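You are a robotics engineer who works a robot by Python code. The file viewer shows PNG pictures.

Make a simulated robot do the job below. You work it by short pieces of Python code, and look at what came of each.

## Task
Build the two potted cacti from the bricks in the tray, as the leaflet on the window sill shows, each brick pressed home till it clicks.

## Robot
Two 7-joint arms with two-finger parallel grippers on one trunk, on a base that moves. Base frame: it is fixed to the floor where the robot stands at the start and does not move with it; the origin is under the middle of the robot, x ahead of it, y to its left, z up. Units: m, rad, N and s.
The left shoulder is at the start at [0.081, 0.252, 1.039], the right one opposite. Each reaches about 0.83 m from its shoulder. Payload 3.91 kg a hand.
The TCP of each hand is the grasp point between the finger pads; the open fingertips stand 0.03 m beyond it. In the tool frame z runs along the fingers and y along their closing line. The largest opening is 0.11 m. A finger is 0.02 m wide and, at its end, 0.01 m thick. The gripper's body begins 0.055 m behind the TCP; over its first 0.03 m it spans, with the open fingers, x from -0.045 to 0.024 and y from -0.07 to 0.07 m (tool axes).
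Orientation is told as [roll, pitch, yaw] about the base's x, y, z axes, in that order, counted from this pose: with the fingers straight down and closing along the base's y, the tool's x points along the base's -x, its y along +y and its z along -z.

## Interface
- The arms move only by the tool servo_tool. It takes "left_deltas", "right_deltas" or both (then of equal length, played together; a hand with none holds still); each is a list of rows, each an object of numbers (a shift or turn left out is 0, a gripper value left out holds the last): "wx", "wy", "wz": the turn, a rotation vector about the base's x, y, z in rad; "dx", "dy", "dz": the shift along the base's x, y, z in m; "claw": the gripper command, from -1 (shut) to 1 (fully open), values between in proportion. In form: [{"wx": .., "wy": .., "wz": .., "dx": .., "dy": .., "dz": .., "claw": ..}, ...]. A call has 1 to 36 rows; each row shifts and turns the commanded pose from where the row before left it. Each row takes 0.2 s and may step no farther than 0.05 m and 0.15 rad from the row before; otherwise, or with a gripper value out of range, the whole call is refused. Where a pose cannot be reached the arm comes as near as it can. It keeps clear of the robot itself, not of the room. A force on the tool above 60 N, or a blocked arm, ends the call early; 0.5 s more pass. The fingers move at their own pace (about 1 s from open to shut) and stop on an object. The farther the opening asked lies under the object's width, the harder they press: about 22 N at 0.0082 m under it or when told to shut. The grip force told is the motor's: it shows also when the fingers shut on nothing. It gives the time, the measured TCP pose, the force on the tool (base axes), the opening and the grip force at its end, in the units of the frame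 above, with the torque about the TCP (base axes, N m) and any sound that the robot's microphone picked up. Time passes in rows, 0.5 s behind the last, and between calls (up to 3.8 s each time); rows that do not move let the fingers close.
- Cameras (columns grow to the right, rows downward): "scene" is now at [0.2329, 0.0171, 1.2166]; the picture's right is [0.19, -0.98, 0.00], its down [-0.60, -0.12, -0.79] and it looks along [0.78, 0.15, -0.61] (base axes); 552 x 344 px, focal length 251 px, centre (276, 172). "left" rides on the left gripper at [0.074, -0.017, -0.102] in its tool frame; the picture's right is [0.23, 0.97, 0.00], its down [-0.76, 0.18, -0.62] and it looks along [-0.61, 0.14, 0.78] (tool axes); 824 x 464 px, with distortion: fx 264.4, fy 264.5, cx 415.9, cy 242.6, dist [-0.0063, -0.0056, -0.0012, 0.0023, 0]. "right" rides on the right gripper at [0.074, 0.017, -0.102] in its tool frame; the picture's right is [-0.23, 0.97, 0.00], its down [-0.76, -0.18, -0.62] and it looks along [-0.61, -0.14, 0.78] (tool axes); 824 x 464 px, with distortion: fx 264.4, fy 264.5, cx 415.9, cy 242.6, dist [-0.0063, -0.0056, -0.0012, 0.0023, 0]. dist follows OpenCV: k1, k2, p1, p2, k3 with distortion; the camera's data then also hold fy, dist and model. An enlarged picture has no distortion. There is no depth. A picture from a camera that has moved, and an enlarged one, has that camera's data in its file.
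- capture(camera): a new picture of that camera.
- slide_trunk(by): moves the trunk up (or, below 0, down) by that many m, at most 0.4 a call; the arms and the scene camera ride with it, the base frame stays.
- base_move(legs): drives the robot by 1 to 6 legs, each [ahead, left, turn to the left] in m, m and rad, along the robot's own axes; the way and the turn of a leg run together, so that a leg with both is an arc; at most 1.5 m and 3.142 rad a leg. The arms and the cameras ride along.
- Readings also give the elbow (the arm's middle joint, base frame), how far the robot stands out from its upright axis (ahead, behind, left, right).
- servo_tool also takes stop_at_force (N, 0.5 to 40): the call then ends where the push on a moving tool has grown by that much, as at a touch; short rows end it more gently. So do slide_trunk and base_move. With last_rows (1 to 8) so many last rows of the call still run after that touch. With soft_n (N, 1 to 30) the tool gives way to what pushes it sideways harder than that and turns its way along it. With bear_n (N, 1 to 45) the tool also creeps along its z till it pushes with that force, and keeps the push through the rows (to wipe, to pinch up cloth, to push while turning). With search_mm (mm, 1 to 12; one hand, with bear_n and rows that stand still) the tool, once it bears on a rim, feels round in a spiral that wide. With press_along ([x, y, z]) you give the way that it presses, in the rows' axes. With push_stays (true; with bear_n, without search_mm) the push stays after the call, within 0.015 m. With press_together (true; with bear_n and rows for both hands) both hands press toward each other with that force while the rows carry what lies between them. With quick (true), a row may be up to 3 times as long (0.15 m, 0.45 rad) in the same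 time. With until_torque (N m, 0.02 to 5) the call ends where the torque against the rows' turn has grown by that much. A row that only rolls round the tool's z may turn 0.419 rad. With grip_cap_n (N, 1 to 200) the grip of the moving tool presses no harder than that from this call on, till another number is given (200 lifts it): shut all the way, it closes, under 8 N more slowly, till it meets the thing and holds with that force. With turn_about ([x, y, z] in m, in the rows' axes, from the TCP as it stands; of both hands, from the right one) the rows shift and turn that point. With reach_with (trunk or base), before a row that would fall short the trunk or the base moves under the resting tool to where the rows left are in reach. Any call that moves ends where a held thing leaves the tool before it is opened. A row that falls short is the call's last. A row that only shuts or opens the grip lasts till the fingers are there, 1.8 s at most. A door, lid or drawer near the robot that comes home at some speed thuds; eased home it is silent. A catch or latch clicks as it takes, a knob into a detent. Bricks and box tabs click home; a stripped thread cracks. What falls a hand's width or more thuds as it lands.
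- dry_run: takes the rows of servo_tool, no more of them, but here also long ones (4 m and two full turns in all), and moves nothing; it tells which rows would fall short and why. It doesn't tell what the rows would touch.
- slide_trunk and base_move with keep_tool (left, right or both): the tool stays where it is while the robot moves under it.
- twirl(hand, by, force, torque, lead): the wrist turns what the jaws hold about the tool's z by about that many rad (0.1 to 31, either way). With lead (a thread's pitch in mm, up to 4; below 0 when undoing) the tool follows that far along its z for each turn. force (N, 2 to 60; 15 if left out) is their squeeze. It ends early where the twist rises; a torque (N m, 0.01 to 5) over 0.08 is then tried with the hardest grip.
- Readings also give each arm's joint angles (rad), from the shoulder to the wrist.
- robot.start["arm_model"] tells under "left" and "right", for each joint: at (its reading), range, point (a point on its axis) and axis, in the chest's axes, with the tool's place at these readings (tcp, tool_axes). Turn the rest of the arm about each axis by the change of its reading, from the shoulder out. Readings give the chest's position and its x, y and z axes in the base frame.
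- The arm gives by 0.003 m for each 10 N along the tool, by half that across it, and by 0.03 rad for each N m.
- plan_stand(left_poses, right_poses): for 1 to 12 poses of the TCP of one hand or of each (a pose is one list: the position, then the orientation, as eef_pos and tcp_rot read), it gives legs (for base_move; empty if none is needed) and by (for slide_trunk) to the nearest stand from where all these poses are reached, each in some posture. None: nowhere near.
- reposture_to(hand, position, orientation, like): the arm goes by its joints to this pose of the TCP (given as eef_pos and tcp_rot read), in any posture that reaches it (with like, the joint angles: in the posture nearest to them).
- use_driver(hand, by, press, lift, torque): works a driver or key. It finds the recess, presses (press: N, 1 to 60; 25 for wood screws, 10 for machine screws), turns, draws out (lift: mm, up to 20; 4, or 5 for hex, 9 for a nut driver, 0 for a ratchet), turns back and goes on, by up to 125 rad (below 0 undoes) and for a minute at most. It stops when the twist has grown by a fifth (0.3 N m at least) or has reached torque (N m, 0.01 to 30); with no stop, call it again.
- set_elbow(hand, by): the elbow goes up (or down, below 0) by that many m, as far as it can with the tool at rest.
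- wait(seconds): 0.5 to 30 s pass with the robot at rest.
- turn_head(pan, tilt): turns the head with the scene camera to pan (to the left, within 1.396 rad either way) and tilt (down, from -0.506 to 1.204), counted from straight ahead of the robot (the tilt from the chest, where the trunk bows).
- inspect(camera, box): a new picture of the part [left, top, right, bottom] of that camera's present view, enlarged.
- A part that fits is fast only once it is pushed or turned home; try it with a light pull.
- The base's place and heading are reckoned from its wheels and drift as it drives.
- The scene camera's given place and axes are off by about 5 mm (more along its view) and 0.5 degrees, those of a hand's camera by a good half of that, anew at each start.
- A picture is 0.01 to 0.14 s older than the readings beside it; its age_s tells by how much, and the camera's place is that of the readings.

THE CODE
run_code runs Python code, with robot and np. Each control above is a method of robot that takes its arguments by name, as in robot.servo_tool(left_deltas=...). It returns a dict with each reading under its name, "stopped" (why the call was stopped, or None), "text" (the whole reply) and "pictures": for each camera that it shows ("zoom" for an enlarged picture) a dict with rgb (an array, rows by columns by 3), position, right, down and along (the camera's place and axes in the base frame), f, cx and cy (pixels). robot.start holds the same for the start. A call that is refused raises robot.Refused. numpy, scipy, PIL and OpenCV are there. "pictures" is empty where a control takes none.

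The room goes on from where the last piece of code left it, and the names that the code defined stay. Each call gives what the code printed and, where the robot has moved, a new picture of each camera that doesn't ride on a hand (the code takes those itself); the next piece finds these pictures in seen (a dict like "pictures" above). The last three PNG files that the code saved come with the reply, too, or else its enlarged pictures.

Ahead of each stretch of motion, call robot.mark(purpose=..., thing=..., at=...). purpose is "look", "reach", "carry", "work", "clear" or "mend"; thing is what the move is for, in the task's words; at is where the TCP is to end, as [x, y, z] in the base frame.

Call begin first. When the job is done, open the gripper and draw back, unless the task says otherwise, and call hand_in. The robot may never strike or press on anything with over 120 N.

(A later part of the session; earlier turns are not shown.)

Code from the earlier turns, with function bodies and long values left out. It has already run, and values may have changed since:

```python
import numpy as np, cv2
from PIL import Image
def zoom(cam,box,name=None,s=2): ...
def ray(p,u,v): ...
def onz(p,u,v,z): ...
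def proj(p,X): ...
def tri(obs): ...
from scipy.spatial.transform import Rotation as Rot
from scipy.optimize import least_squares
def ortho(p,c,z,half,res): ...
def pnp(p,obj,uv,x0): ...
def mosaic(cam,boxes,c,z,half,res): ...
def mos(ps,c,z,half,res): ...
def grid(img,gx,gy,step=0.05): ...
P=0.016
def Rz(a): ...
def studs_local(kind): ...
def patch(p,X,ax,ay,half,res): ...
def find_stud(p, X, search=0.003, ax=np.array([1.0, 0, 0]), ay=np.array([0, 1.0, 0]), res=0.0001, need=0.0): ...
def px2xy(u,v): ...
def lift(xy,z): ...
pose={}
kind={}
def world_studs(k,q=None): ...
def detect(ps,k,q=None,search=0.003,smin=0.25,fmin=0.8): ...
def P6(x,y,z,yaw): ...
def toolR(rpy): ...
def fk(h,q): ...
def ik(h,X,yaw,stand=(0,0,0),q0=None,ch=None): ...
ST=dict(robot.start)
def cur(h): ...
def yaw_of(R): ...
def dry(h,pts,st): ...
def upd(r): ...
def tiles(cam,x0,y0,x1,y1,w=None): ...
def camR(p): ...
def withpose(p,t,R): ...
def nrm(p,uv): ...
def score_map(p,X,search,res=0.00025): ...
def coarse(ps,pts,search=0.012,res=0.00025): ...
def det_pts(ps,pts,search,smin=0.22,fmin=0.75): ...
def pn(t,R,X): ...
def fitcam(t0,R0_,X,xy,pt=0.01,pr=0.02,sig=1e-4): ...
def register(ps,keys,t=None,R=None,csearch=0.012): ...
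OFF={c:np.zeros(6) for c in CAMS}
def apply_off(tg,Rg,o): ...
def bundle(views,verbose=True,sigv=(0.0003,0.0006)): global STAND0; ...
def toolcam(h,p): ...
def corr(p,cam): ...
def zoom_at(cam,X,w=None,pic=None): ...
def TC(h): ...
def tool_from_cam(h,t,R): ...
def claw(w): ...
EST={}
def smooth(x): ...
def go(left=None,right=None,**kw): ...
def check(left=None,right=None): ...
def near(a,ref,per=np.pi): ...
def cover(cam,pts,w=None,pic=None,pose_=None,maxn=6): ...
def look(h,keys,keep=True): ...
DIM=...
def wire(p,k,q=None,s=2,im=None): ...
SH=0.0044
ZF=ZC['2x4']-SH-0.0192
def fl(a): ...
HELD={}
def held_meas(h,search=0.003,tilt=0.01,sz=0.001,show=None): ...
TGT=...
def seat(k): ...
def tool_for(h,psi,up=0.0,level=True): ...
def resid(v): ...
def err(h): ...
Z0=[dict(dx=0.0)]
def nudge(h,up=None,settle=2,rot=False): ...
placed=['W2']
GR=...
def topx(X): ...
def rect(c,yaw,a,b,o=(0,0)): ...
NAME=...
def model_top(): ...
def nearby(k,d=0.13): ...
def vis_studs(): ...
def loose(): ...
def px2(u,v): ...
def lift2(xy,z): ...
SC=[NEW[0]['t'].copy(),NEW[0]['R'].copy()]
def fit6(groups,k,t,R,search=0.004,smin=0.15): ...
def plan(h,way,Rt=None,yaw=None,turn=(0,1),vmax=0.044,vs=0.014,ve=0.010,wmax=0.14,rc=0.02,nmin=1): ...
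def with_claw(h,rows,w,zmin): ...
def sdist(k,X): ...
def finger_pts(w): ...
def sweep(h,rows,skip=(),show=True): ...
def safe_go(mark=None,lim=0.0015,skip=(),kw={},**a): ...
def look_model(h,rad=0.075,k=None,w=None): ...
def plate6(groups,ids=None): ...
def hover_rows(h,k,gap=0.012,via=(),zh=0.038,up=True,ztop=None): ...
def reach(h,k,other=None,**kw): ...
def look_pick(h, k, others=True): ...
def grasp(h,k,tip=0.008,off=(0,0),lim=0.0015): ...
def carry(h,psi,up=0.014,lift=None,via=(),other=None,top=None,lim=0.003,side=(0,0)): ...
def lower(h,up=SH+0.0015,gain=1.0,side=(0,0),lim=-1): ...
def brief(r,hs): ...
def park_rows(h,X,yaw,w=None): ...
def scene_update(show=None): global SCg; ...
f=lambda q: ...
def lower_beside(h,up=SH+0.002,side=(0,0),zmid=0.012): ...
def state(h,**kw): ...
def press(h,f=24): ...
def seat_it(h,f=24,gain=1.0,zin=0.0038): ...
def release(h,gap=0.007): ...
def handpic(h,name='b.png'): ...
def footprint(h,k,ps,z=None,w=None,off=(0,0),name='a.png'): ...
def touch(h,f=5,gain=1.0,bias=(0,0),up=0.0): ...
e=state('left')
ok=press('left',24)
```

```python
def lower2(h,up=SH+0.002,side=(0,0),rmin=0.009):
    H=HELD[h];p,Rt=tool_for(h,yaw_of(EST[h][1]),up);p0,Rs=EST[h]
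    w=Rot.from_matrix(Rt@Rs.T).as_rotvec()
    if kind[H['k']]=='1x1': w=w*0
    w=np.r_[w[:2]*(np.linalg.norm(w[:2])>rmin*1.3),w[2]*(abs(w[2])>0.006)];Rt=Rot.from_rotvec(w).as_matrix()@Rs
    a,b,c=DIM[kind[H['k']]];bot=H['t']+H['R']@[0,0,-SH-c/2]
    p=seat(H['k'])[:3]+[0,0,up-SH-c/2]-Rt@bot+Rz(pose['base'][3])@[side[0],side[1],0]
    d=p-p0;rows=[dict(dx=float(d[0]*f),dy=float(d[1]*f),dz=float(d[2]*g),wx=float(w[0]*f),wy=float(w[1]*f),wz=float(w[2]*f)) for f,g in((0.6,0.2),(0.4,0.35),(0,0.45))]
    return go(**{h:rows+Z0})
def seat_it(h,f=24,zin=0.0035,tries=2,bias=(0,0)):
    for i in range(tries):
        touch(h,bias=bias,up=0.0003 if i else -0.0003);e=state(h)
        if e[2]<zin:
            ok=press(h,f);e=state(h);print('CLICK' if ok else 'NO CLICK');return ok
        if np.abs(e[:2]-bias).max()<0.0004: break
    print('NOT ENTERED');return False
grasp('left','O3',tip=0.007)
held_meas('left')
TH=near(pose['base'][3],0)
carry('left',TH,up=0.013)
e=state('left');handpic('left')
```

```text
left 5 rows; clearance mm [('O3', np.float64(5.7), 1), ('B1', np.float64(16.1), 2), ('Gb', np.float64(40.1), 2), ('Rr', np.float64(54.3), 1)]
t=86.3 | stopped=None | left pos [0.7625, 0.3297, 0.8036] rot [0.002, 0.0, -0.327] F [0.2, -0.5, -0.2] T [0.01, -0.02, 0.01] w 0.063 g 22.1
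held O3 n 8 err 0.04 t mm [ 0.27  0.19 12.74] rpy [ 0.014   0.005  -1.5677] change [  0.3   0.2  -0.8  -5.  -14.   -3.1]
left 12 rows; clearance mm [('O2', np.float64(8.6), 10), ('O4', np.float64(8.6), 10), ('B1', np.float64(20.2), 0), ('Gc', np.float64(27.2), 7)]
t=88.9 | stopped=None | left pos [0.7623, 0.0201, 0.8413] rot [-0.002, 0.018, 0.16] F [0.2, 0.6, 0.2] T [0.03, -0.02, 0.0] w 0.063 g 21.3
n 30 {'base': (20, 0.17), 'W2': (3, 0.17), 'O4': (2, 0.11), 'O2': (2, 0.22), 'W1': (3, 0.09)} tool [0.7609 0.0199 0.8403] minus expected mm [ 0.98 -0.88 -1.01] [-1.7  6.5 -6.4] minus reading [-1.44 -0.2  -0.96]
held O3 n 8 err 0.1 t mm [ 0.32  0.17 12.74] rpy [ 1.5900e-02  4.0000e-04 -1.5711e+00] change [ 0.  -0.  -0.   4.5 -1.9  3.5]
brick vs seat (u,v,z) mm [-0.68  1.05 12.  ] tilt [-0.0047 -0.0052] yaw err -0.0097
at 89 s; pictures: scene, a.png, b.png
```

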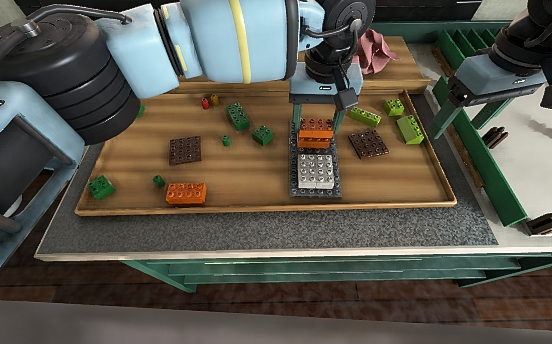

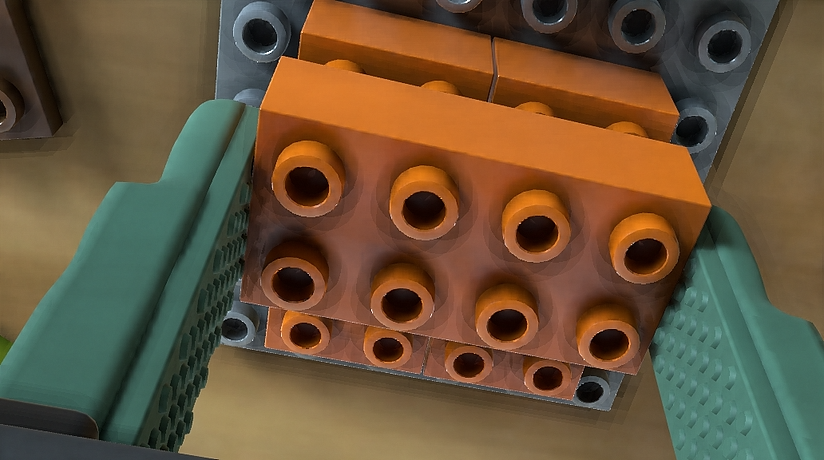

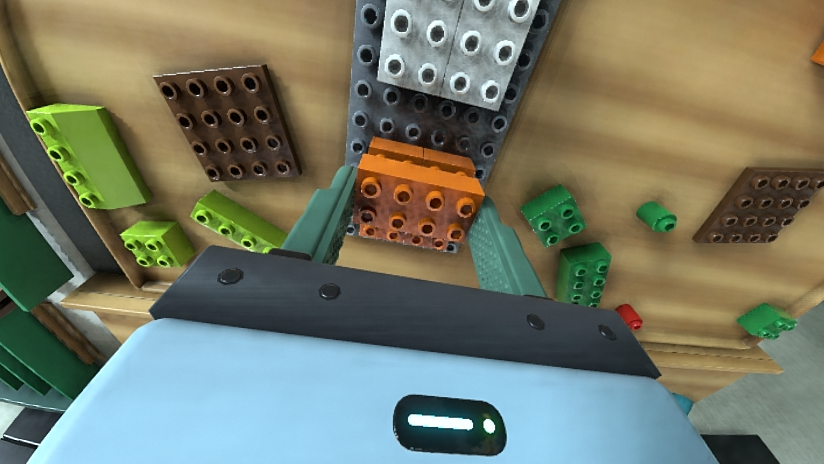

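```python
def audit(cams=('scene','left','right'),keys=None,verbose=True):
    ids,pts=vis_studs();keys=keys or [k for k in placed if any(i[0]==k for i in ids)];V=[]
    for c in cams:
        pic=robot.capture(camera=c)['pictures'][c];t,R=apply_off(pic['position'],camR(pic),OFF[c])
        ps=cover(c,pts,w=92 if c=='scene' else 180,pic=pic,maxn=6)
        if not ps: continue
        t=t-coarse([withpose(p,t,R) for p in ps],pts[::2],0.007);t0_,R0_=t.copy(),R.copy()
        for search,sig in((0.003,4e-4),(0.0012,1e-4)):
            D=det_pts([withpose(p,t,R) for p in ps],pts,search,smin=0.2,fmin=0.8)
            if len(D)<8: break
            t,R,e=fitcam(t,R,pts[[a[0] for a in D]],np.array([a[1] for a in D]),sig=sig,pr=0.01)
        else: V.append((t,R,[a[0] for a in D],np.array([a[1] for a in D])))
    Rb=Rz(pose['base'][3]);ki=np.array([keys.index(k) if k in keys else -1 for k,_ in ids]);n=len(keys)
    def f(x):
        dv=np.vstack([x[:3*n].reshape(-1,3),np.zeros(3)]);X=pts+dv[ki]@Rb.T;out=[x[:3*n]/0.003]
        for j,(t,R,ii,xy) in enumerate(V):
            q=x[3*n+6*j:3*n+6*j+6];out+=[((pn(t+q[:3],Rot.from_rotvec(q[3:]).as_matrix()@R,X[ii])-xy)*np.linalg.norm(X[ii]-t,axis=1)[:,None]/5e-5).ravel(),q[:3]/0.005,q[3:]/0.01]
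        return np.concatenate(out)
    r=least_squares(f,np.zeros(3*n+6*len(V)),loss='cauchy',f_scale=2,x_scale=1e-3)
    print('views',[len(v[2]) for v in V],'med',np.round(np.median(np.abs(r.fun))*0.05,3))
    for i,k in enumerate(keys): print(k,np.round(r.x[3*i:3*i+3]*1e3,2),[int((ki[v[2]]==i).sum()) for v in V])
    return {k:r.x[3*i:3*i+3] for i,k in enumerate(keys)}
dv=audit();handpic('right')
```

```text
views [42, 33, 46] med 0.023
W2 [-0.03 -0.08 -0.09] [8, 4, 8]
O4 [-0.12 -0.26 -0.08] [0, 2, 3]
O2 [ 0.04 -0.38  0.2 ] [0, 2, 0]
W1 [ 0.02 -0.01 -0.08] [8, 4, 8]
at 89 s; pictures: b.png
```

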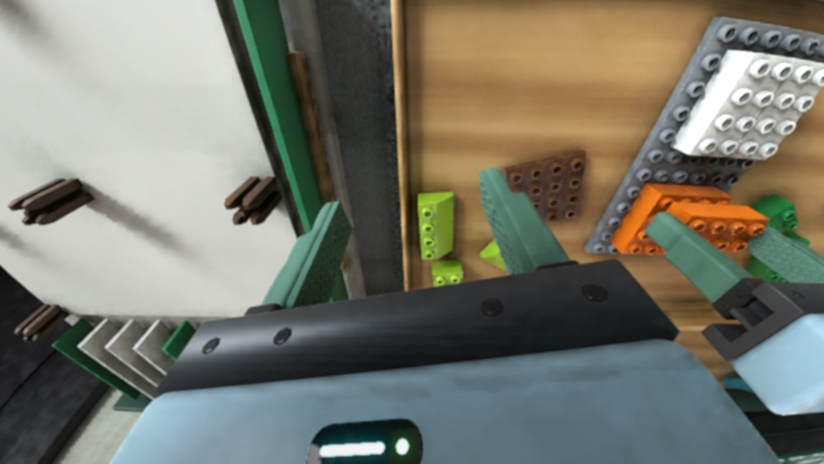

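```python
DEV={'W2':np.array([-0.00003,-0.00008]),'W1':np.array([0.00002,0]),'O4':np.array([-0.0001,-0.00024]),'O2':np.array([0.00005,-0.0004])}
SUP={'O1':['O2','O4'],'O3':['O2','O4'],'B2':['W1','W2'],'B1':['O1','O3'],'S1':['B2'],'S2':['B2'],'Gc':['B1'],'Li':['S1','S2'],'G8':['Gc'],'Ry':['Li'],'Ga':['G8'],'Rg1':['G8'],'Rg2':['G8'],'Gb':['Ga'],'Rr':['Gb']}
def dev(k): return DEV[k] if k in DEV else np.mean([dev(j) for j in SUP[k]],0)
def seat(k):
    u,v,lv,q=TGT[k];b=pose['base'];d=dev(k)
    return np.r_[b[:3]+Rz(b[3])@np.array([(u-5.5)*P+d[0],(v-2.5)*P+d[1],lv+DIM[kind[k]][2]-0.00008*round(lv/0.016+1)]),b[3]+q*np.pi/2]
for k in placed: pose[k]=seat(k)
def scene_update(show=None):
    pic=robot.capture(camera='scene')['pictures']['scene'];t,R=tg_=apply_off(pic['position'],camR(pic),OFF['scene'])
    ids,pts=vis_studs();lo=loose();lp=np.vstack([world_studs(k) for k in lo]) if lo else np.zeros((0,3))
    ps=cover('scene',pts,w=100,pic=pic,maxn=4)
    if len(lp)>12:
        pl_=cover('scene',lp,w=130,pic=pic,maxn=4)
        for search,sig in((0.004,5e-4),(0.0015,2e-4)):
            D=det_pts([withpose(p,t,R) for p in pl_],lp,search)
            if len(D)>8: t,R,e=fitcam(*tg_,lp[[a[0] for a in D]],np.array([a[1] for a in D]),sig=sig,pt=0.001,pr=0.002)
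        if len(D)>8: print('scene on loose',len(D),'med',np.round(np.median(e)*1e3,2),'vs given',np.round((t-tg_[0])*1e3,1),end=' ; ')
    else: t=t+[0.0006,0.001,-0.0004]
    SC[0],SC[1]=t,R;ps=[withpose(p,t,R) for p in ps]
    b0=pose['base'].copy();Lc=(pts-b0[:3])@Rz(b0[3]);b=b0.copy();b[:3]+=coarse(ps,pts[::2],0.007)
    for s in(0.003,0.0015):
        D=det_pts(ps,Lc@Rz(b[3]).T+b[:3],s,smin=0.18);ii=np.array([d[0] for d in D]);xy=np.array([d[1] for d in D])
        if len(D)<12: print('plate hidden',len(D));return
        wt=np.array([1.0 if ids[i][0]=='base' or ids[i][0] in DEV else 0.05 for i in ii])[:,None]
        f=lambda q:np.r_[((pn(t,R,Lc[ii]@Rz(q[2]).T+[q[0],q[1],b0[2]+q[3]])-xy)*wt*0.5/1e-4).ravel(),q[3]/0.0005]
        r=least_squares(f,np.r_[b[[0,1,3]],0],loss='cauchy',f_scale=2,x_scale=1e-3);b[[0,1,3]]=r.x[:3];dz=r.x[3]
    W=Lc[ii]@Rz(b[3]).T+b[:3]+[0,0,dz];d=np.c_[xy,np.ones(len(xy))]@R.T;Y=t+d*((W[:,2]-t[2])/d[:,2])[:,None];E=((Y-W)@Rz(b[3]))[:,:2];out={}
    for k in placed:
        m=[j for j,i in enumerate(ii) if ids[i][0]==k]
        if m:
            e=np.median(E[m],0);out[k]=(len(m),np.round(e*1e3,2).tolist())
            if k not in DEV: DEV[k]=dev(k)+np.clip(e,-0.0006,0.0006)
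    print('plate moved mm/mrad',np.round((b-b0)*1e3,2),'dz',round(dz*1e3,2),'n',len(D),out)
    pose['base']=b
    for k in placed: pose[k]=seat(k)
    if show: zoom('scene',[265,75,375,205],show,2)
e=state('left')
lower2('left');e=state('left')
ok=seat_it('left') if np.abs(e[:2]).max()<0.0025 else None
```

```text
n 31 {'base': (20, 0.14), 'W2': (3, 0.13), 'O4': (3, 0.07), 'O2': (2, 0.14), 'W1': (3, 0.04)} tool [0.7608 0.0201 0.8403] minus expected mm [-0.07  0.2  -0.06] [-2.2 -1.2  0.7] minus reading [-1.51 -0.   -1.02]
held O3 n 8 err 0.1 t mm [ 0.32  0.17 12.74] rpy [ 1.6100e-02  2.0000e-04 -1.5713e+00] change [ 0.   0.   0.   0.2 -0.1  0.2]
brick vs seat (u,v,z) mm [-0.63  1.19 12.1 ] tilt [-0.0037 -0.0078] yaw err -0.0092
t=89.9 | stopped=None | left pos [0.7603, 0.0222, 0.8342] rot [-0.004, 0.015, 0.179] F [-0.2, -0.7, -1.1] T [-0.03, 0.01, 0.01] w 0.063 g 21.9
n 27 {'base': (16, 0.09), 'W2': (3, 0.17), 'O4': (3, 0.07), 'O2': (2, 0.13), 'W1': (3, 0.07)} tool [0.7603 0.0229 0.8345] minus expected mm [ 0.25  1.57 -0.1 ] [ 0.5 -1.6  5.2] minus reading [-0.05  0.66  0.28]
held O3 n 8 err 0.1 t mm [ 0.33  0.16 12.73] rpy [ 1.5600e-02  1.0000e-04 -1.5716e+00] change [ 0.  -0.  -0.   0.1  0.5  0.3]
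brick vs seat (u,v,z) mm [-0.57 -1.6   6.3 ] tilt [-0.0025 -0.0077] yaw err 0.0048
brick vs seat (u,v,z) mm [-0.57 -1.6   6.3 ] tilt [-0.0025 -0.0077] yaw err 0.0048
t=91.4 | stopped=stopped in row 5 (left hand): the force on the tool changed by as much as was asked; the commanded pose now li | left pos [0.761, 0.0216, 0.8328] rot [-0.004, 0.015, 0.179] F [-0.5, 0.0, 1.0] T [-0.03, -0.01, -0.01] w 0.063 g 21.5
n 28 {'base': (18, 0.11), 'W2': (3, 0.14), 'O4': (2, 0.07), 'O2': (2, 0.15), 'W1': (3, 0.06)} tool [0.7599 0.0206 0.8325] minus expected mm [-1.14 -0.96 -0.34] [-5.6  2.4 -1.5] minus reading [-1.14 -0.96 -0.34]
held O3 n 8 err 0.1 t mm [ 0.33  0.16 12.74] rpy [ 0.0157  0.     -1.5718] change [ 0.  -0.   0.   0.1 -0.1  0.2]
brick vs seat (u,v,z) mm [0.19 0.54 4.28] tilt [-0.0026 -0.0091] yaw err 0.0082
brick vs seat (u,v,z) mm [0.19 0.54 4.28] tilt [-0.0026 -0.0091] yaw err 0.0082
t=92.8 | stopped=stopped in row 4 (left hand): the force on the tool changed by as much as was asked; the commanded pose now li | left pos [0.7607, 0.0222, 0.8317] rot [-0.004, 0.016, 0.171] F [0.7, -0.4, -0.1] T [0.0, 0.02, -0.02] w 0.063 g 21.8
n 28 {'base': (18, 0.09), 'W2': (3, 0.16), 'O4': (2, 0.08), 'O2': (2, 0.18), 'W1': (3, 0.06)} tool [0.7605 0.0216 0.8312] minus expected mm [-0.18 -0.64 -0.47] [-5.   0.5 -0.2] minus reading [-0.18 -0.64 -0.47]
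held O3 n 8 err 0.1 t mm [ 0.34  0.16 12.73] rpy [ 1.5500e-02  3.0000e-04 -1.5715e+00] change [ 0.  -0.  -0.  -0.2  0.1 -0.3]
brick vs seat (u,v,z) mm [-0.62 -0.26  3.06] tilt [-0.0018 -0.0086] yaw err 0.0018
t=94.7 | stopped=stopped in row 7 (left hand): the force on the tool changed by as much as was asked; the commanded pose now li | left pos [0.76, 0.0219, 0.8274] rot [-0.004, 0.014, 0.171] F [-0.2, 0.3, -0.1] T [0.01, -0.03, 0.04] w 0.063 g 22.1 | heard: click
n 30 {'base': (20, 0.08), 'W2': (3, 0.16), 'O4': (2, 0.13), 'O2': (2, 0.12), 'W1': (3, 0.06)} tool [0.7604 0.0214 0.8272] minus expected mm [ 0.4  -0.45 -0.25] [-6.9  0.5  0.3] minus reading [ 0.4  -0.45 -0.25]
held O3 n 8 err 0.1 t mm [ 0.61  0.06 12.  ] rpy [ 0.0283  0.0049 -1.5715] change [  0.3  -0.1  -0.7  -4.6 -12.7   0.1]
brick vs seat (u,v,z) mm [-0.25 -0.06 -0.28] tilt [ 0.0126 -0.0059] yaw err 0.0022
CLICK
at 95 s; pictures: scene, a.png
```

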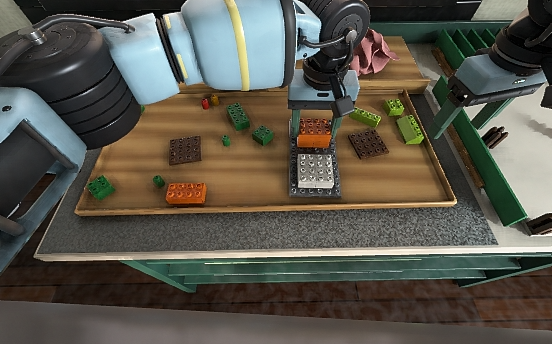

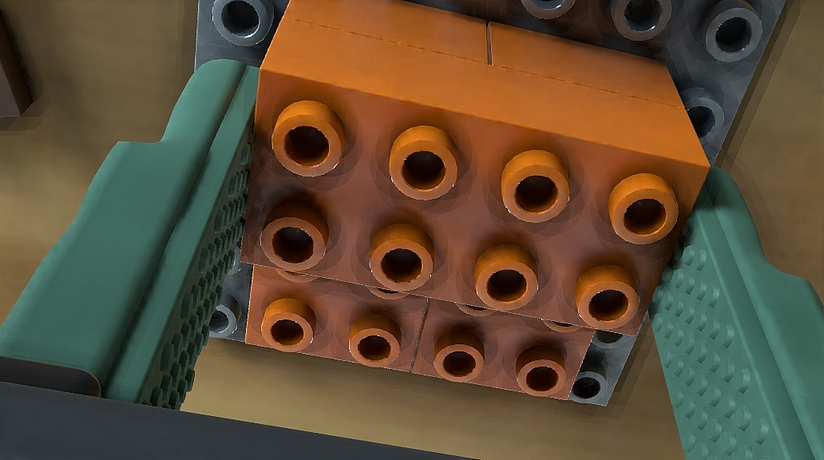

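```python
release('left');reach('left','O1',gap=0.010);scene_update();ps=look_pick('left','O1');handpic('left')
```

```text
t=95.4 | stopped=None | left pos [0.7604, 0.0218, 0.8274] rot [-0.004, 0.014, 0.171] F [0.5, 0.0, -0.1] T [0.02, -0.02, -0.04] w 0.071 g 0.0
left 11 rows; clearance mm [('O3', np.float64(3.3), 0), ('O2', np.float64(5.7), 0), ('O4', np.float64(6.6), 0), ('O1', np.float64(15.1), 9)]
t=98.0 | stopped=None | left pos [0.5909, 0.2298, 0.8349] rot [0.001, 0.0, 0.211] F [-0.5, 0.1, 0.3] T [-0.03, 0.0, 0.0] w 0.0736 g 0.0
scene on loose 55 med 0.05 vs given [ 0.7  0.9 -0.5] ; plate moved mm/mrad [ 0.2   0.02  0.   -2.48] dz 0.19 n 58 {'W2': (8, [0.01, 0.02]), 'O4': (2, [0.07, 0.1]), 'O2': (2, [-0.19, 0.3]), 'W1': (8, [-0.02, 0.01]), 'O3': (8, [-0.15, 0.25])}
n 12 8 med 0.03 piece moved [ 0.  -0.   0.  -0.2] res 0.03 tool minus expected [ 1.21 -1.19  0.12] minus reading [ 1.43  0.25 -0.23]
at 98 s; pictures: scene, b.png
```

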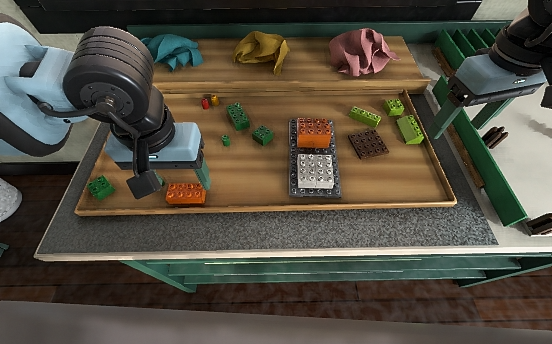

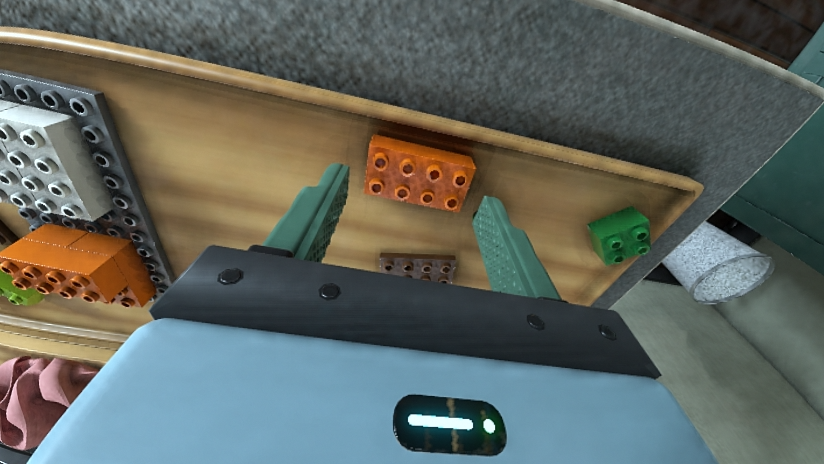

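```python
DEV['O2']=DEV['O2']+[-0.0001,0.0002];DEV['O4']=DEV['O4']+[0.00005,0.0001]
for k in placed: pose[k]=seat(k)
grasp('left','O1',tip=0.007)
held_meas('left')
TH=near(pose['base'][3],0)
carry('left',TH,up=0.012,side=(-0.007,0),top=model_top()+0.006,lim=0.0045)
e=state('left');handpic('left')
```

```text
left 4 rows; clearance mm [('O1', np.float64(4.8), 0), ('Rg1', np.float64(11.2), 0), ('B1', np.float64(57.8), 1), ('Ga', np.float64(87.5), 1)]
t=99.7 | stopped=None | left pos [0.5914, 0.2314, 0.804] rot [0.001, -0.002, 0.211] F [0.1, 0.3, -0.2] T [0.04, -0.01, 0.01] w 0.0629 g 22.2
held O1 n 8 err 0.1 t mm [ 0.48  0.12 13.92] rpy [ 1.0700e-02 -1.4000e-03 -1.5683e+00] change [  0.5   0.1   0.4   1.3 -10.7  -2.5]
left 13 rows; clearance mm [('O3', np.float64(6.9), 11), ('O2', np.float64(7.5), 11), ('O4', np.float64(7.5), 11), ('Rg1', np.float64(14.5), 0)]
t=102.5 | stopped=None | left pos [0.7963, 0.0295, 0.8416] rot [0.009, 0.006, 0.165] F [0.3, 0.6, -0.7] T [0.01, -0.03, -0.01] w 0.0629 g 21.5
n 19 {'base': (9, 0.08), 'O4': (1, 0.26), 'O2': (1, 0.66), 'O3': (8, 0.03)} tool [0.7982 0.0287 0.8423] minus expected mm [-0.55  1.39  0.9 ] [ 7.4  2.3 -0. ] minus reading [ 1.91 -0.76  0.66]
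held O1 n 8 err 0.08 t mm [ 0.43  0.15 14.02] rpy [ 1.370e-02  4.000e-04 -1.568e+00] change [-0.1  0.   0.1 -1.7 -3.  -0.3]
brick vs seat (u,v,z) mm [-6.72 -1.6  12.81] tilt [0.0019 0.0094] yaw err 0.0003
at 103 s; pictures: scene, a.png, b.png
```

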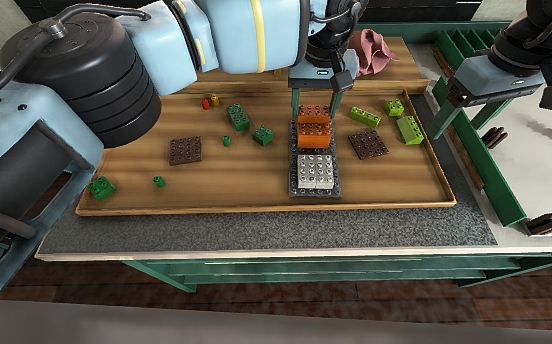

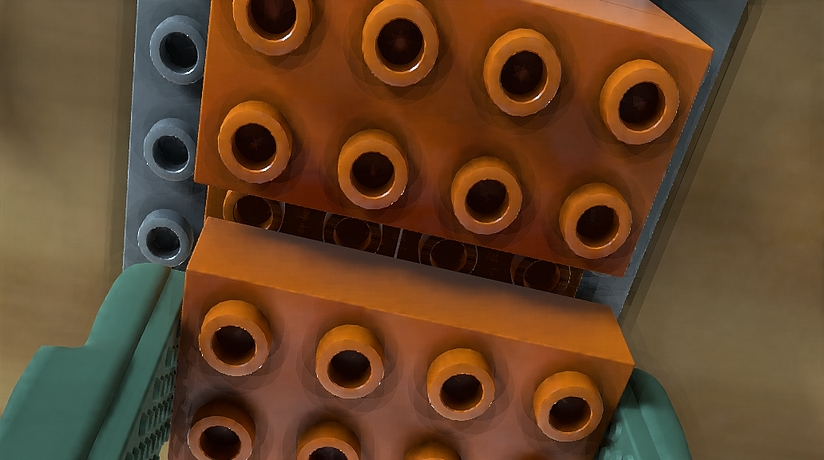

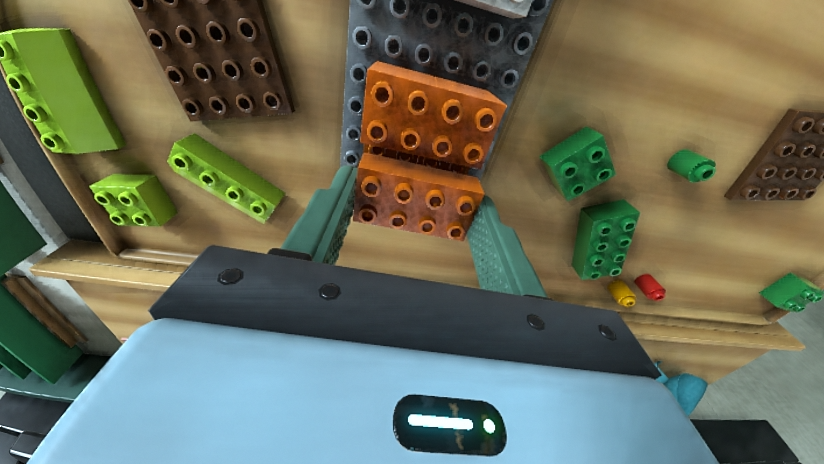

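```python
lower2('left',side=(-0.0003,-0.0003));e=state('left')
ok=seat_it('left') if np.abs(e[:2]).max()<0.0025 else None
```

```text
t=103.6 | stopped=None | left pos [0.792, 0.0266, 0.8338] rot [0.009, 0.006, 0.165] F [-0.6, 0.3, 0.6] T [0.02, 0.01, -0.03] w 0.0629 g 21.8
n 20 {'base': (11, 0.08), 'O2': (1, 1.55), 'O3': (8, 0.03)} tool [0.792  0.0264 0.8347] minus expected mm [-0.07  0.16 -1.19] [-0.2  0.   0.9] minus reading [ 0.01 -0.17  0.87]
held O1 n 8 err 0.08 t mm [ 0.45  0.15 14.  ] rpy [ 1.3600e-02  3.0000e-04 -1.5681e+00] change [ 0.  -0.  -0.   0.   0.1  0.2]
brick vs seat (u,v,z) mm [-0.21 -0.33  5.23] tilt [0.0018 0.0092] yaw err 0.001
brick vs seat (u,v,z) mm [-0.21 -0.33  5.23] tilt [0.0018 0.0092] yaw err 0.001
t=105.2 | stopped=stopped in row 5 (left hand): the force on the tool changed by as much as was asked; the commanded pose now li | left pos [0.7924, 0.0264, 0.8323] rot [0.007, 0.006, 0.165] F [-0.8, 0.4, 0.6] T [0.0, 0.0, 0.02] w 0.0629 g 22.0
n 20 {'base': (12, 0.12), 'O3': (8, 0.04)} tool [0.7923 0.0261 0.8325] minus expected mm [-0.05 -0.33  0.17] [-0.1  5.7  1.8] minus reading [-0.05 -0.33  0.17]
held O1 n 8 err 0.08 t mm [ 0.44  0.14 14.01] rpy [ 1.3500e-02  5.0000e-04 -1.5681e+00] change [-0.  -0.   0.  -0.2  0.  -0.1]
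brick vs seat (u,v,z) mm [-0.48  0.1   3.01] tilt [0.0019 0.0084] yaw err 0.0035
t=107.1 | stopped=stopped in row 7 (left hand): the force on the tool changed by as much as was asked; the commanded pose now li | left pos [0.792, 0.0257, 0.8286] rot [0.006, -0.001, 0.165] F [-0.6, 0.6, 2.3] T [0.03, -0.19, -0.02] w 0.0629 g 21.6 | heard: click
n 24 {'base': (14, 0.18), 'O4': (1, 1.45), 'O2': (1, 1.34), 'O3': (8, 0.07)} tool [0.7922 0.0262 0.8282] minus expected mm [ 0.16  0.51 -0.45] [-3.2  7.4  2.2] minus reading [ 0.16  0.51 -0.45]
held O1 n 8 err 0.09 t mm [ 0.41  0.22 13.41] rpy [ 0.0141 -0.0042 -1.5694] change [-0.   0.1 -0.6  4.7 -0.6  1.4]
brick vs seat (u,v,z) mm [-0.43 -0.09 -0.71] tilt [ 0.0073 -0.0002] yaw err 0.0027
CLICK
at 107 s; pictures: scene, a.png
```

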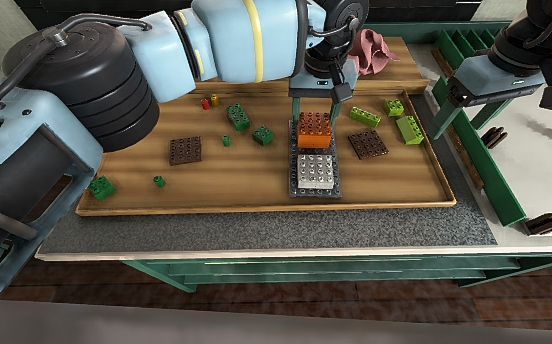

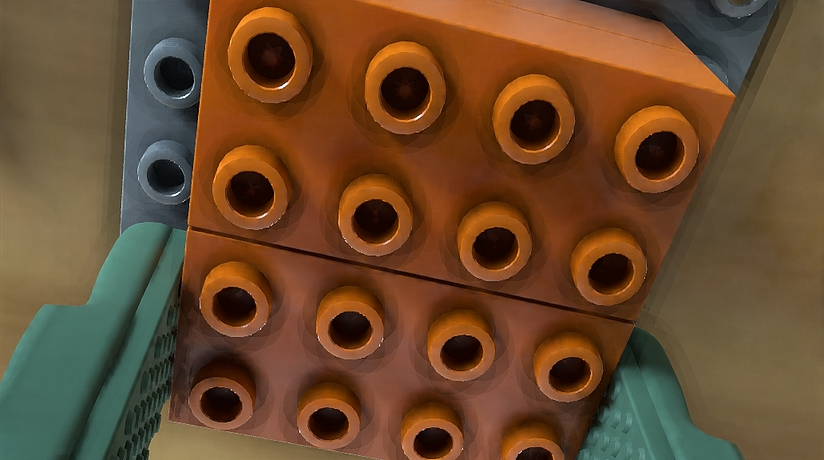

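```python
release('left')
reach('right','B2',up=False,zh=0.030,other=hover_rows('left','B1',zh=0.030)) if False else None
rl=hover_rows('left','B1',zh=0.030);rr=Z0*5+hover_rows('right','B2',up=False,zh=0.030,via=[np.r_[pose['B2'][:2],ZF+0.03+0.065]])
safe_go(mark=('reach',NAME['B2'],np.r_[pose['B2'][:2],ZF+0.031]),left=rl,right=rr)
scene_update();ps=look_pick('right','B2');handpic('right')
```

```text
t=107.7 | stopped=None | left pos [0.792, 0.0257, 0.8285] rot [0.005, 0.007, 0.164] F [-0.9, -0.1, 0.0] T [-0.04, 0.02, 0.02] w 0.071 g 0.0
left 11 rows; clearance mm [('O1', np.float64(3.4), 0), ('O4', np.float64(7.0), 0), ('O2', np.float64(7.2), 0), ('O3', np.float64(7.4), 0)]
right 13 rows; clearance mm [('B2', np.float64(20.2), 11), ('base', np.float64(27.8), 11), ('S1', np.float64(30.0), 11), ('S2', np.float64(31.1), 11)]
t=110.5 | stopped=None | left pos [0.6888, 0.2767, 0.8254] rot [0.007, 0.007, 0.382] F [-0.6, -0.3, -0.3] T [0.02, 0.0, 0.02] w 0.0759 g 0.1 | right pos [0.7767, -0.0915, 0.8275] rot [0.0, 0.006, 0.45] F [-1.5, 0.2, 1.0] T [0.04, 0.01, -0.02] w 0.0755 g 0.1
scene on loose 54 med 0.06 vs given [ 0.6  0.7 -0.6] ; plate moved mm/mrad [-1.   -0.43  0.   -2.62] dz 0.18 n 64 {'W2': (8, [0.02, 0.04]), 'W1': (8, [-0.01, 0.0]), 'O3': (8, [0.01, 0.02]), 'O1': (8, [-0.12, 0.08])}
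n 23 16 med 0.03 piece moved [ 0.   0.   0.  -0.2] res 0.06 tool minus expected [-2.72  2.64  1.02] minus reading [-0.8  -0.36  0.07]
at 110 s; pictures: scene, b.png
```

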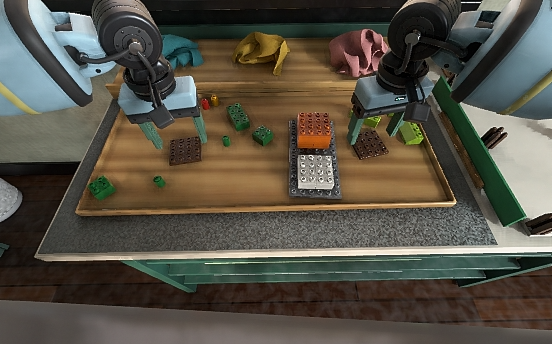

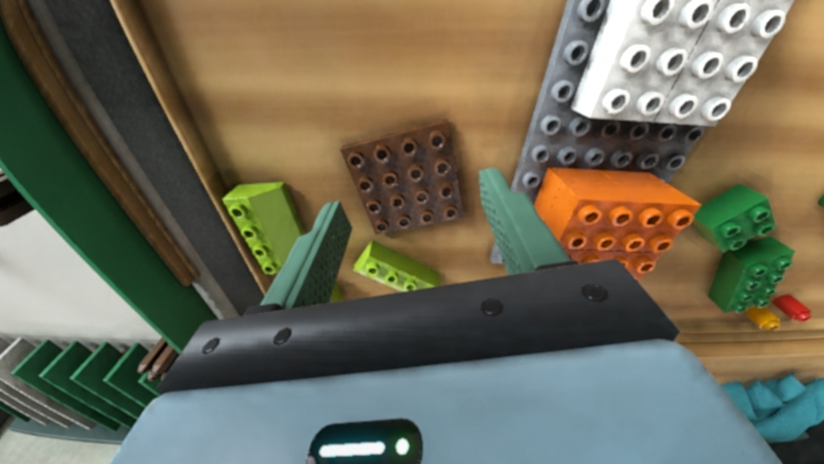

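```python
def feel_floor(h,k):
    psi=GR[k][0];p0=EST[h][0];tgt=np.r_[pose[k][:2],ZF+0.03+0.005]
    rows=plan(h,[np.r_[tgt[:2],p0[2]-0.008],tgt],yaw=psi,turn=(0,0.5),rc=0.004)+[dict(dz=-0.0015)]*6
    sweep(h,rows);robot.mark(purpose='reach',thing=NAME[k],at=fl(tgt-[0,0,0.004]))
    r=go(**{h:rows},stop_at_force=3);ps=look_pick(h,k);print('tip over floor mm',(EST[h][0][2]-0.03-ZF)*1e3);return ps
ps=feel_floor('right','B2');handpic('right')
```

```text
right 8 rows; clearance mm [('B2', np.float64(5.7), 1), ('base', np.float64(19.9), 1), ('S2', np.float64(25.9), 7), ('S1', np.float64(29.3), 1)]
t=112.8 | stopped=stopped in row 6 (right hand): the force on the tool changed by as much as was asked; the commanded pose now l | right pos [0.7795, -0.0956, 0.798] rot [0.0, -0.003, 0.457] F [-0.6, 0.2, 0.2] T [-0.01, 0.01, 0.01] w 0.0758 g 0.1
n 20 16 med 0.03 piece moved [-0.   0.   0.   0.5] res 0.1 tool minus expected [-0.71 -0.76  1.08] minus reading [-0.71 -0.76  1.08]
tip over floor mm 2.5307122715514385
at 113 s; pictures: scene, b.png
```

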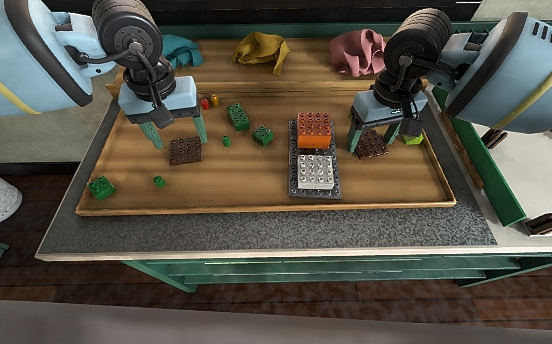

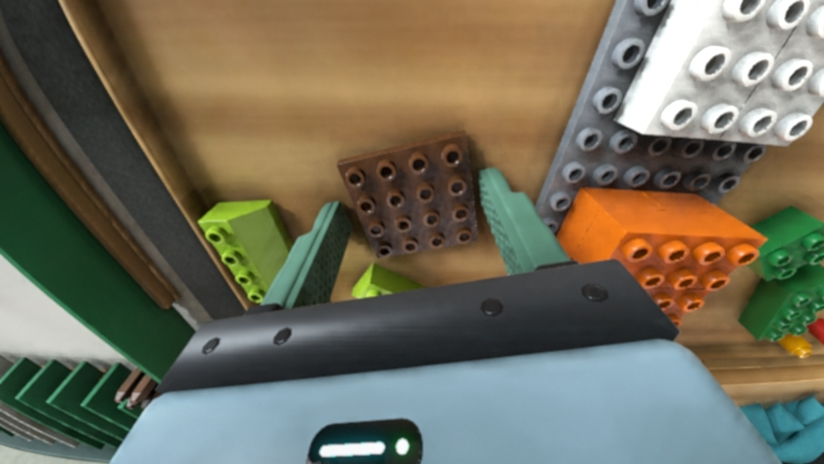

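```python
def shut(h,k):
    r=go(**{h:[dict(dz=0.0002),dict(claw=-1.0)]});p,R=EST[h];HELD[h]=dict(k=k,t=R.T@(pose[k][:3]-p)*[1,0,1],R=R.T@Rz(pose[k][3]))
shut('right','B2');held_meas('right')
TH=near(pose['base'][3],0)
carry('right',TH,up=0.013,top=seat('W1')[2]+0.004,lift=ZF+0.03+0.055,via=[np.array([0.70,-0.065,ZF+0.03+0.058])])
e=state('right');handpic('right')
```

```text
t=113.8 | stopped=None | right pos [0.7793, -0.0972, 0.7987] rot [0.0, -0.003, 0.457] F [-0.5, 0.7, 0.0] T [-0.02, 0.0, -0.01] w 0.0628 g 22.0
held B2 n 16 err 0.1 t mm [-0.96 -0.21 22.05] rpy [-2.0000e-03  2.3000e-03  3.1408e+00] change [-0.3 -0.2 -0.  -0.5 -4.5 -0.6]
right 9 rows; clearance mm [('S1', np.float64(7.8), 0), ('W1', np.float64(8.5), 7), ('W2', np.float64(8.5), 7), ('O3', np.float64(17.5), 4)]
t=116.0 | stopped=None | right pos [0.68, 0.0051, 0.8372] rot [0.005, -0.003, 0.171] F [-0.2, 0.5, -0.6] T [0.01, -0.01, 0.02] w 0.0628 g 22.0
n 12 {'base': (12, 0.11)} tool [0.6792 0.0056 0.8376] minus expected mm [ 0.41 -1.75 -0.09] [  2.2 -19.6   3.9] minus reading [-0.82  0.55  0.41]
held B2 n 16 err 0.13 t mm [-1.   -0.22 22.05] rpy [-5.1000e-03  2.1000e-03 -3.1412e+00] change [-0.  -0.  -0.  -3.2  0.2 -1.2]
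brick vs seat (u,v,z) mm [-0.59  1.82 12.93] tilt [-0.002   0.0195] yaw err 0.0051
at 116 s; pictures: scene, a.png, b.png
```

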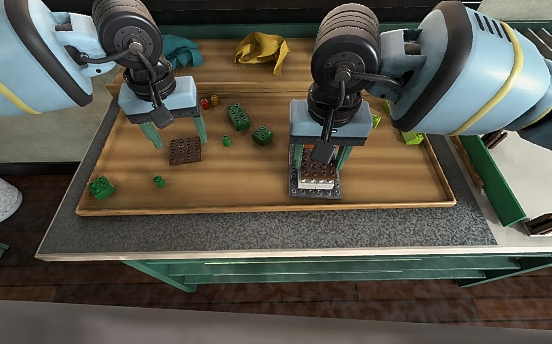

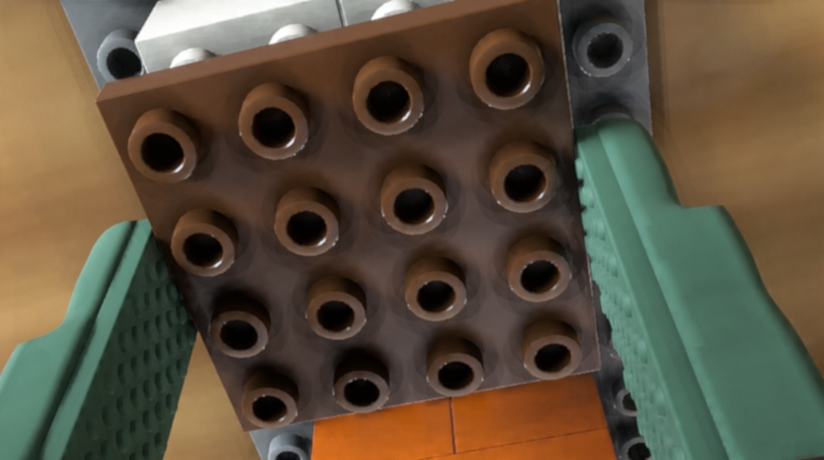

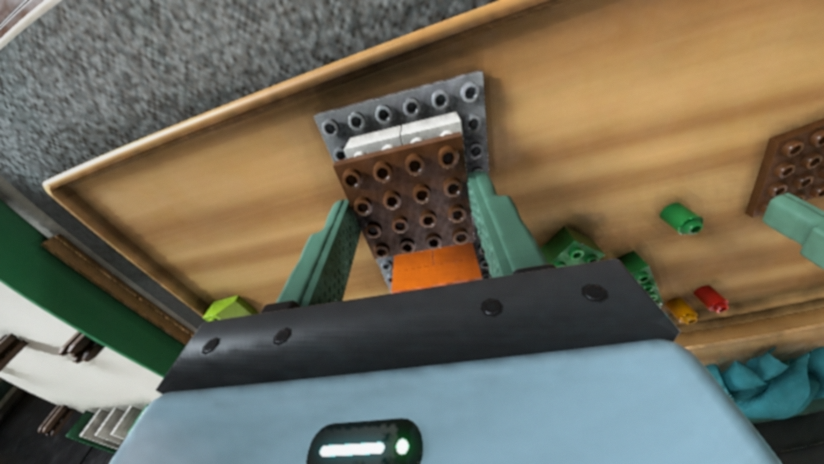

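```python
def occluded(c,X,h):
    # is the sight line from camera c to X cut by the held piece, a finger or a placed piece?
    H=HELD.get(h);p,R=EST[h];boxes=[]
    if H:
        a,b,cc=DIM[kind[H['k']]];Rb=R@H['R'];boxes.append((p+R@H['t']+Rb@[0,0,-SH-cc/2],Rb,np.array([a,b,cc])/2+0.001))
    w=ST[h+'_width']
    for s in(-1,1): boxes.append((p+R@[0,s*(w/2+0.006),-0.012],R,np.array([0.011,0.008,0.044])))
    boxes.append((p+R@[-0.01,0,-0.08],R,np.array([0.035,0.07,0.025])))
    out=np.zeros(len(X),bool)
    for k in placed:
        a,b,cc=DIM[kind[k]];boxes.append((pose[k][:3]+[0,0,-SH-cc/2],Rz(pose[k][3]),np.array([a,b,cc])/2))
    for j,(o,Rb,hf) in enumerate(boxes):
        for off in([0,0,0],[.002,0,0],[-.002,0,0],[0,.002,0],[0,-.002,0]):
            A=(X+off-o)@Rb;D=(c-o)@Rb-A;D[np.abs(D)<1e-9]=1e-9
            t1=(-hf-A)/D;t2=(hf-A)/D;tn=np.minimum(t1,t2).max(1);tf=np.maximum(t1,t2).min(1)
            out|=(tn<tf)&(tf>0)&(tn<1)
    return out
def state(h,cams=None,rad=0.10,show=True):
    H=HELD[h];k=H['k'];L=studs_local(kind[k]);held_meas(h,tilt=0.03 if len(L)>1 else 1e-4,sz=0.002 if len(L)>1 else 0.0003)
    ids,pts=vis_studs();sel=np.linalg.norm(pts[:,:2]-EST[h][0][:2],axis=1)<rad;pts=pts[sel];V=[];a,A=TC(h);p_old,R_old=EST[h]
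    for c in (cams or [h,'scene']):
        pic=robot.capture(camera=c)['pictures'][c];tg,Rg=apply_off(pic['position'],camR(pic),OFF[c]);t,R=tg.copy(),Rg.copy()
        if c==h: EST[h]=tool_from_cam(h,t,R)
        vp=pts[~occluded(t,pts,h)];p,Rt=EST[h];hp=(L@H['R'].T+H['t'])@Rt.T+p
        ps=(cover(c,hp,w=92,pic=pic,maxn=1) if c=='scene' else [])+cover(c,vp if c==h else np.vstack([vp,hp]),w=92 if c=='scene' else 210,pic=pic,maxn=5)
        if not ps or len(vp)<3: continue
        t=t-coarse([withpose(q,t,R) for q in ps],vp,0.006)
        for search,sig in((0.003,4e-4),(0.0012,1.5e-4)):
            D=det_pts([withpose(q,t,R) for q in ps],vp,search,smin=0.17,fmin=0.78)
            if len(D)<3: break
            t,R,e=fitcam(tg,Rg,vp[[d[0] for d in D]],np.array([d[1] for d in D]),sig=sig,pt=0.003,pr=0.003)
        else:
            if c==h: EST[h]=tool_from_cam(h,t,R);p,Rt=EST[h];hp=(L@H['R'].T+H['t'])@Rt.T+p
            Dh=[] if c==h else det_pts([withpose(q,t,R) for q in ps],hp,0.002,smin=0.17,fmin=0.8)
            V.append(dict(c=c,tg=tg,Rg=Rg,t=t,R=R,X=vp[[d[0] for d in D]],xy=np.array([d[1] for d in D]),hi=[d[0] for d in Dh],hxy=np.array([d[1] for d in Dh]).reshape(-1,2),ps=ps))
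    assert V[0]['c']==h
    Lt=L@H['R'].T+H['t']
    def cp(x,j): v=V[j];return v['t']+x[6*j:6*j+3],Rot.from_rotvec(x[6*j+3:6*j+6]).as_matrix()@v['R']
    def f(x):
        p,Rt=tool_from_cam(h,*cp(x,0));hp=(Lt+x[-3:])@Rt.T+p;out=[]
        for j,v in enumerate(V):
            t,R=cp(x,j);X=np.vstack([v['X'],hp[v['hi']]]);e=(pn(t,R,X)-np.vstack([v['xy'],v['hxy']]))*np.linalg.norm(X-t,axis=1)[:,None]/1.2e-4
            n=np.linalg.norm(e,axis=1,keepdims=True)+1e-9;out+=[(e*np.sqrt(4*np.log1p(n*n/4))/n).ravel(),(t-v['tg'])/0.003,Rot.from_matrix(R@v['Rg'].T).as_rotvec()/0.003]
        ray_=(H['t']-a)/np.linalg.norm(H['t']-a);al=x[-3:]@ray_
        return np.concatenate(out+[(x[-3:]-al*ray_)/4e-5,[al/(0.0002 if len(L)>1 else 0.0008)]])
    r=least_squares(f,np.zeros(6*len(V)+3),x_scale=1e-3);EST[h]=tool_from_cam(h,*cp(r.x,0));H['t']=H['t']+r.x[-3:]
    print('views',[(v['c'],len(v['X']),len(v['hi'])) for v in V],'med',np.round(np.median(np.abs(r.fun))*0.12,3),'dt',np.round(r.x[-3:]*1e3,2),'minus expected',np.round((EST[h][0]-p_old)*1e3,2),'rot vs given',np.round(Rot.from_matrix(cp(r.x,0)[1]@V[0]['Rg'].T).as_rotvec()*1e3,1))
    e,dy=err(h)
    if show: Image.fromarray(V[0]['ps'][0]['rgb']).save('a.png')
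    return e
e=state('right')
```

```text
held B2 n 16 err 0.14 t mm [-1.   -0.22 22.05] rpy [-5.2000e-03  2.1000e-03 -3.1411e+00] change [ 0.   0.  -0.  -0.1 -0.  -0. ]
views [('right', 9, 0), ('scene', 9, 10)] med 0.024 dt [-0.02 -0.01  0.03] minus expected [ 0.93 -0.24 -0.4 ] rot vs given [-1.5 -1.2  0.4]
brick vs seat (u,v,z) mm [-1.17  2.07 12.48] tilt [-0.0091  0.0049] yaw err 0.0067
at 116 s; pictures: a.png
```

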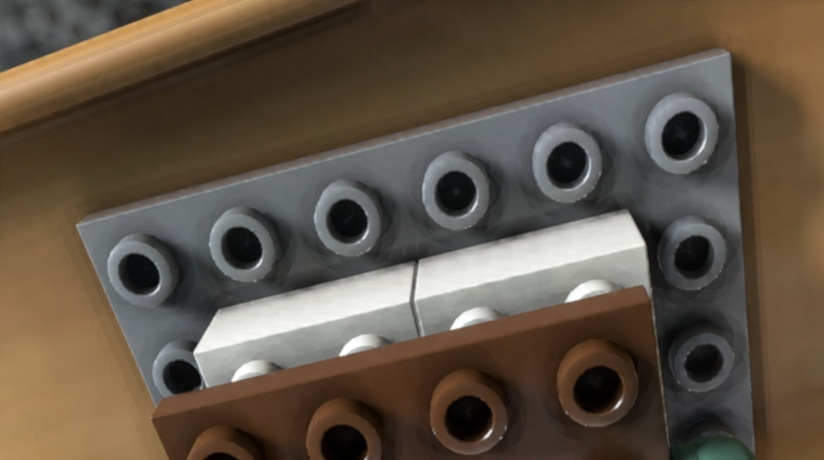

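```python
lower2('right');e=state('right')
ok=seat_it('right',f=26) if np.abs(e[:2]).max()<0.0025 else None
```

```text
t=116.9 | stopped=None | right pos [0.6772, 0.0073, 0.8307] rot [0.006, -0.002, 0.163] F [0.7, 0.0, -0.6] T [0.0, -0.01, -0.01] w 0.0628 g 22.0
held B2 n 16 err 0.15 t mm [-1.   -0.22 22.04] rpy [-5.0000e-03  2.2000e-03 -3.1412e+00] change [ 0.   0.  -0.   0.2 -0.1  0. ]
views [('right', 9, 0), ('scene', 10, 11)] med 0.037 dt [-0.03 -0.02  0.03] minus expected [-0.93  0.53  0.1 ] rot vs given [0.2 0.1 1. ]
brick vs seat (u,v,z) mm [ 0.89 -0.57  6.52] tilt [-0.0085  0.0039] yaw err -0.002
brick vs seat (u,v,z) mm [ 0.89 -0.57  6.52] tilt [-0.0085  0.0039] yaw err -0.002
t=118.4 | stopped=stopped in row 5 (right hand): the force on the tool changed by as much as was asked; the commanded pose now l | right pos [0.6794, 0.0073, 0.828] rot [0.006, -0.002, 0.163] F [1.1, 0.1, -0.9] T [0.0, 0.01, -0.01] w 0.0628 g 22.1
held B2 n 16 err 0.15 t mm [-1.   -0.23 22.05] rpy [-5.2000e-03  2.6000e-03 -3.1411e+00] change [ 0.   0.  -0.  -0.2 -0.4 -0.1]
views [('right', 9, 0), ('scene', 9, 11)] med 0.03 dt [-0.01 -0.01  0.02] minus expected [-0.58  0.02  0.02] rot vs given [-1.3 -0.4  5.2]
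brick vs seat (u,v,z) mm [-0.18  0.02  3.3 ] tilt [-0.0075  0.0046] yaw err 0.0034
t=120.2 | stopped=stopped in row 6 (right hand): the force on the tool changed by as much as was asked; the commanded pose now l | right pos [0.6809, 0.0074, 0.8258] rot [0.005, -0.002, 0.163] F [-0.3, -0.6, -0.5] T [-0.01, 0.0, -0.02] w 0.0628 g 21.7
held B2 n 16 err 0.13 t mm [-0.97 -0.21 20.59] rpy [-0.0032  0.0062  3.1413] change [ 0.   0.  -1.5  2.  -3.5  0.8]
views [('right', 9, 0), ('scene', 9, 10)] med 0.028 dt [-0.02 -0.01  0.02] minus expected [-2.08 -0.03  0.22] rot vs given [-2.2 -0.3  4.9]
brick vs seat (u,v,z) mm [-0.16 -0.01  2.76] tilt [-0.0042  0.0081] yaw err 0.0033
NO CLICK
at 120 s; pictures: scene, a.png
```

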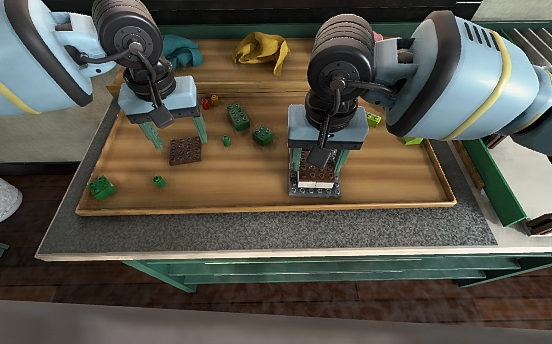

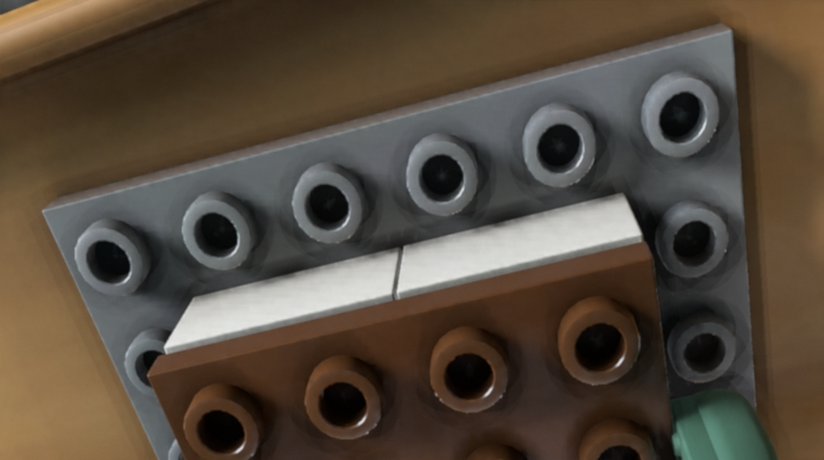

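```python
TIP=0.0322
def top_press(h,k,f=38,zk=None,w=0.0):
    H=HELD[h];p,R=EST[h];c=p+R@H['t'];s=seat(k)
    robot.mark(purpose='work',thing=NAME[k],at=fl(np.r_[s[:2],s[2]+TIP]))
    HELD.pop(h);pose[k]=np.r_[c,s[3]]
    up=c[2]+TIP+0.005-p[2];d=s[:2]-p[:2]
    rows=[dict(claw=claw(ST[h+'_width']+0.007)),dict(dz=up*0.5),dict(dz=up*0.5,dx=float(d[0]),dy=float(d[1]))]+Z0*2+[dict(claw=claw(w))]
    go(**{h:rows})
    r=go(**{h:[dict(dz=-0.003)]*int(np.ceil((0.005+0.003+f/2000+0.004)/0.003))},stop_at_force=f)
    return 'click' in r['text']
ok=top_press('right','B2');print(ok)
zoom('scene',[285,135,350,205],'a.png',2)
```

```text
t=122.3 | stopped=None | right pos [0.6806, 0.0072, 0.8439] rot [0.005, -0.002, 0.163] F [0.6, -0.6, 0.0] T [0.0, 0.0, -0.03] w 0.0 g 16.7
t=124.8 | stopped=stopped in row 10 (right hand): the force on the tool changed by as much as was asked; the commanded pose now  | right pos [0.6816, 0.0096, 0.8365] rot [0.005, -0.004, 0.163] F [0.6, -1.0, 4.8] T [0.0, -0.06, -0.03] w 0.0 g 17.0
False
at 125 s; pictures: scene, a.png
```

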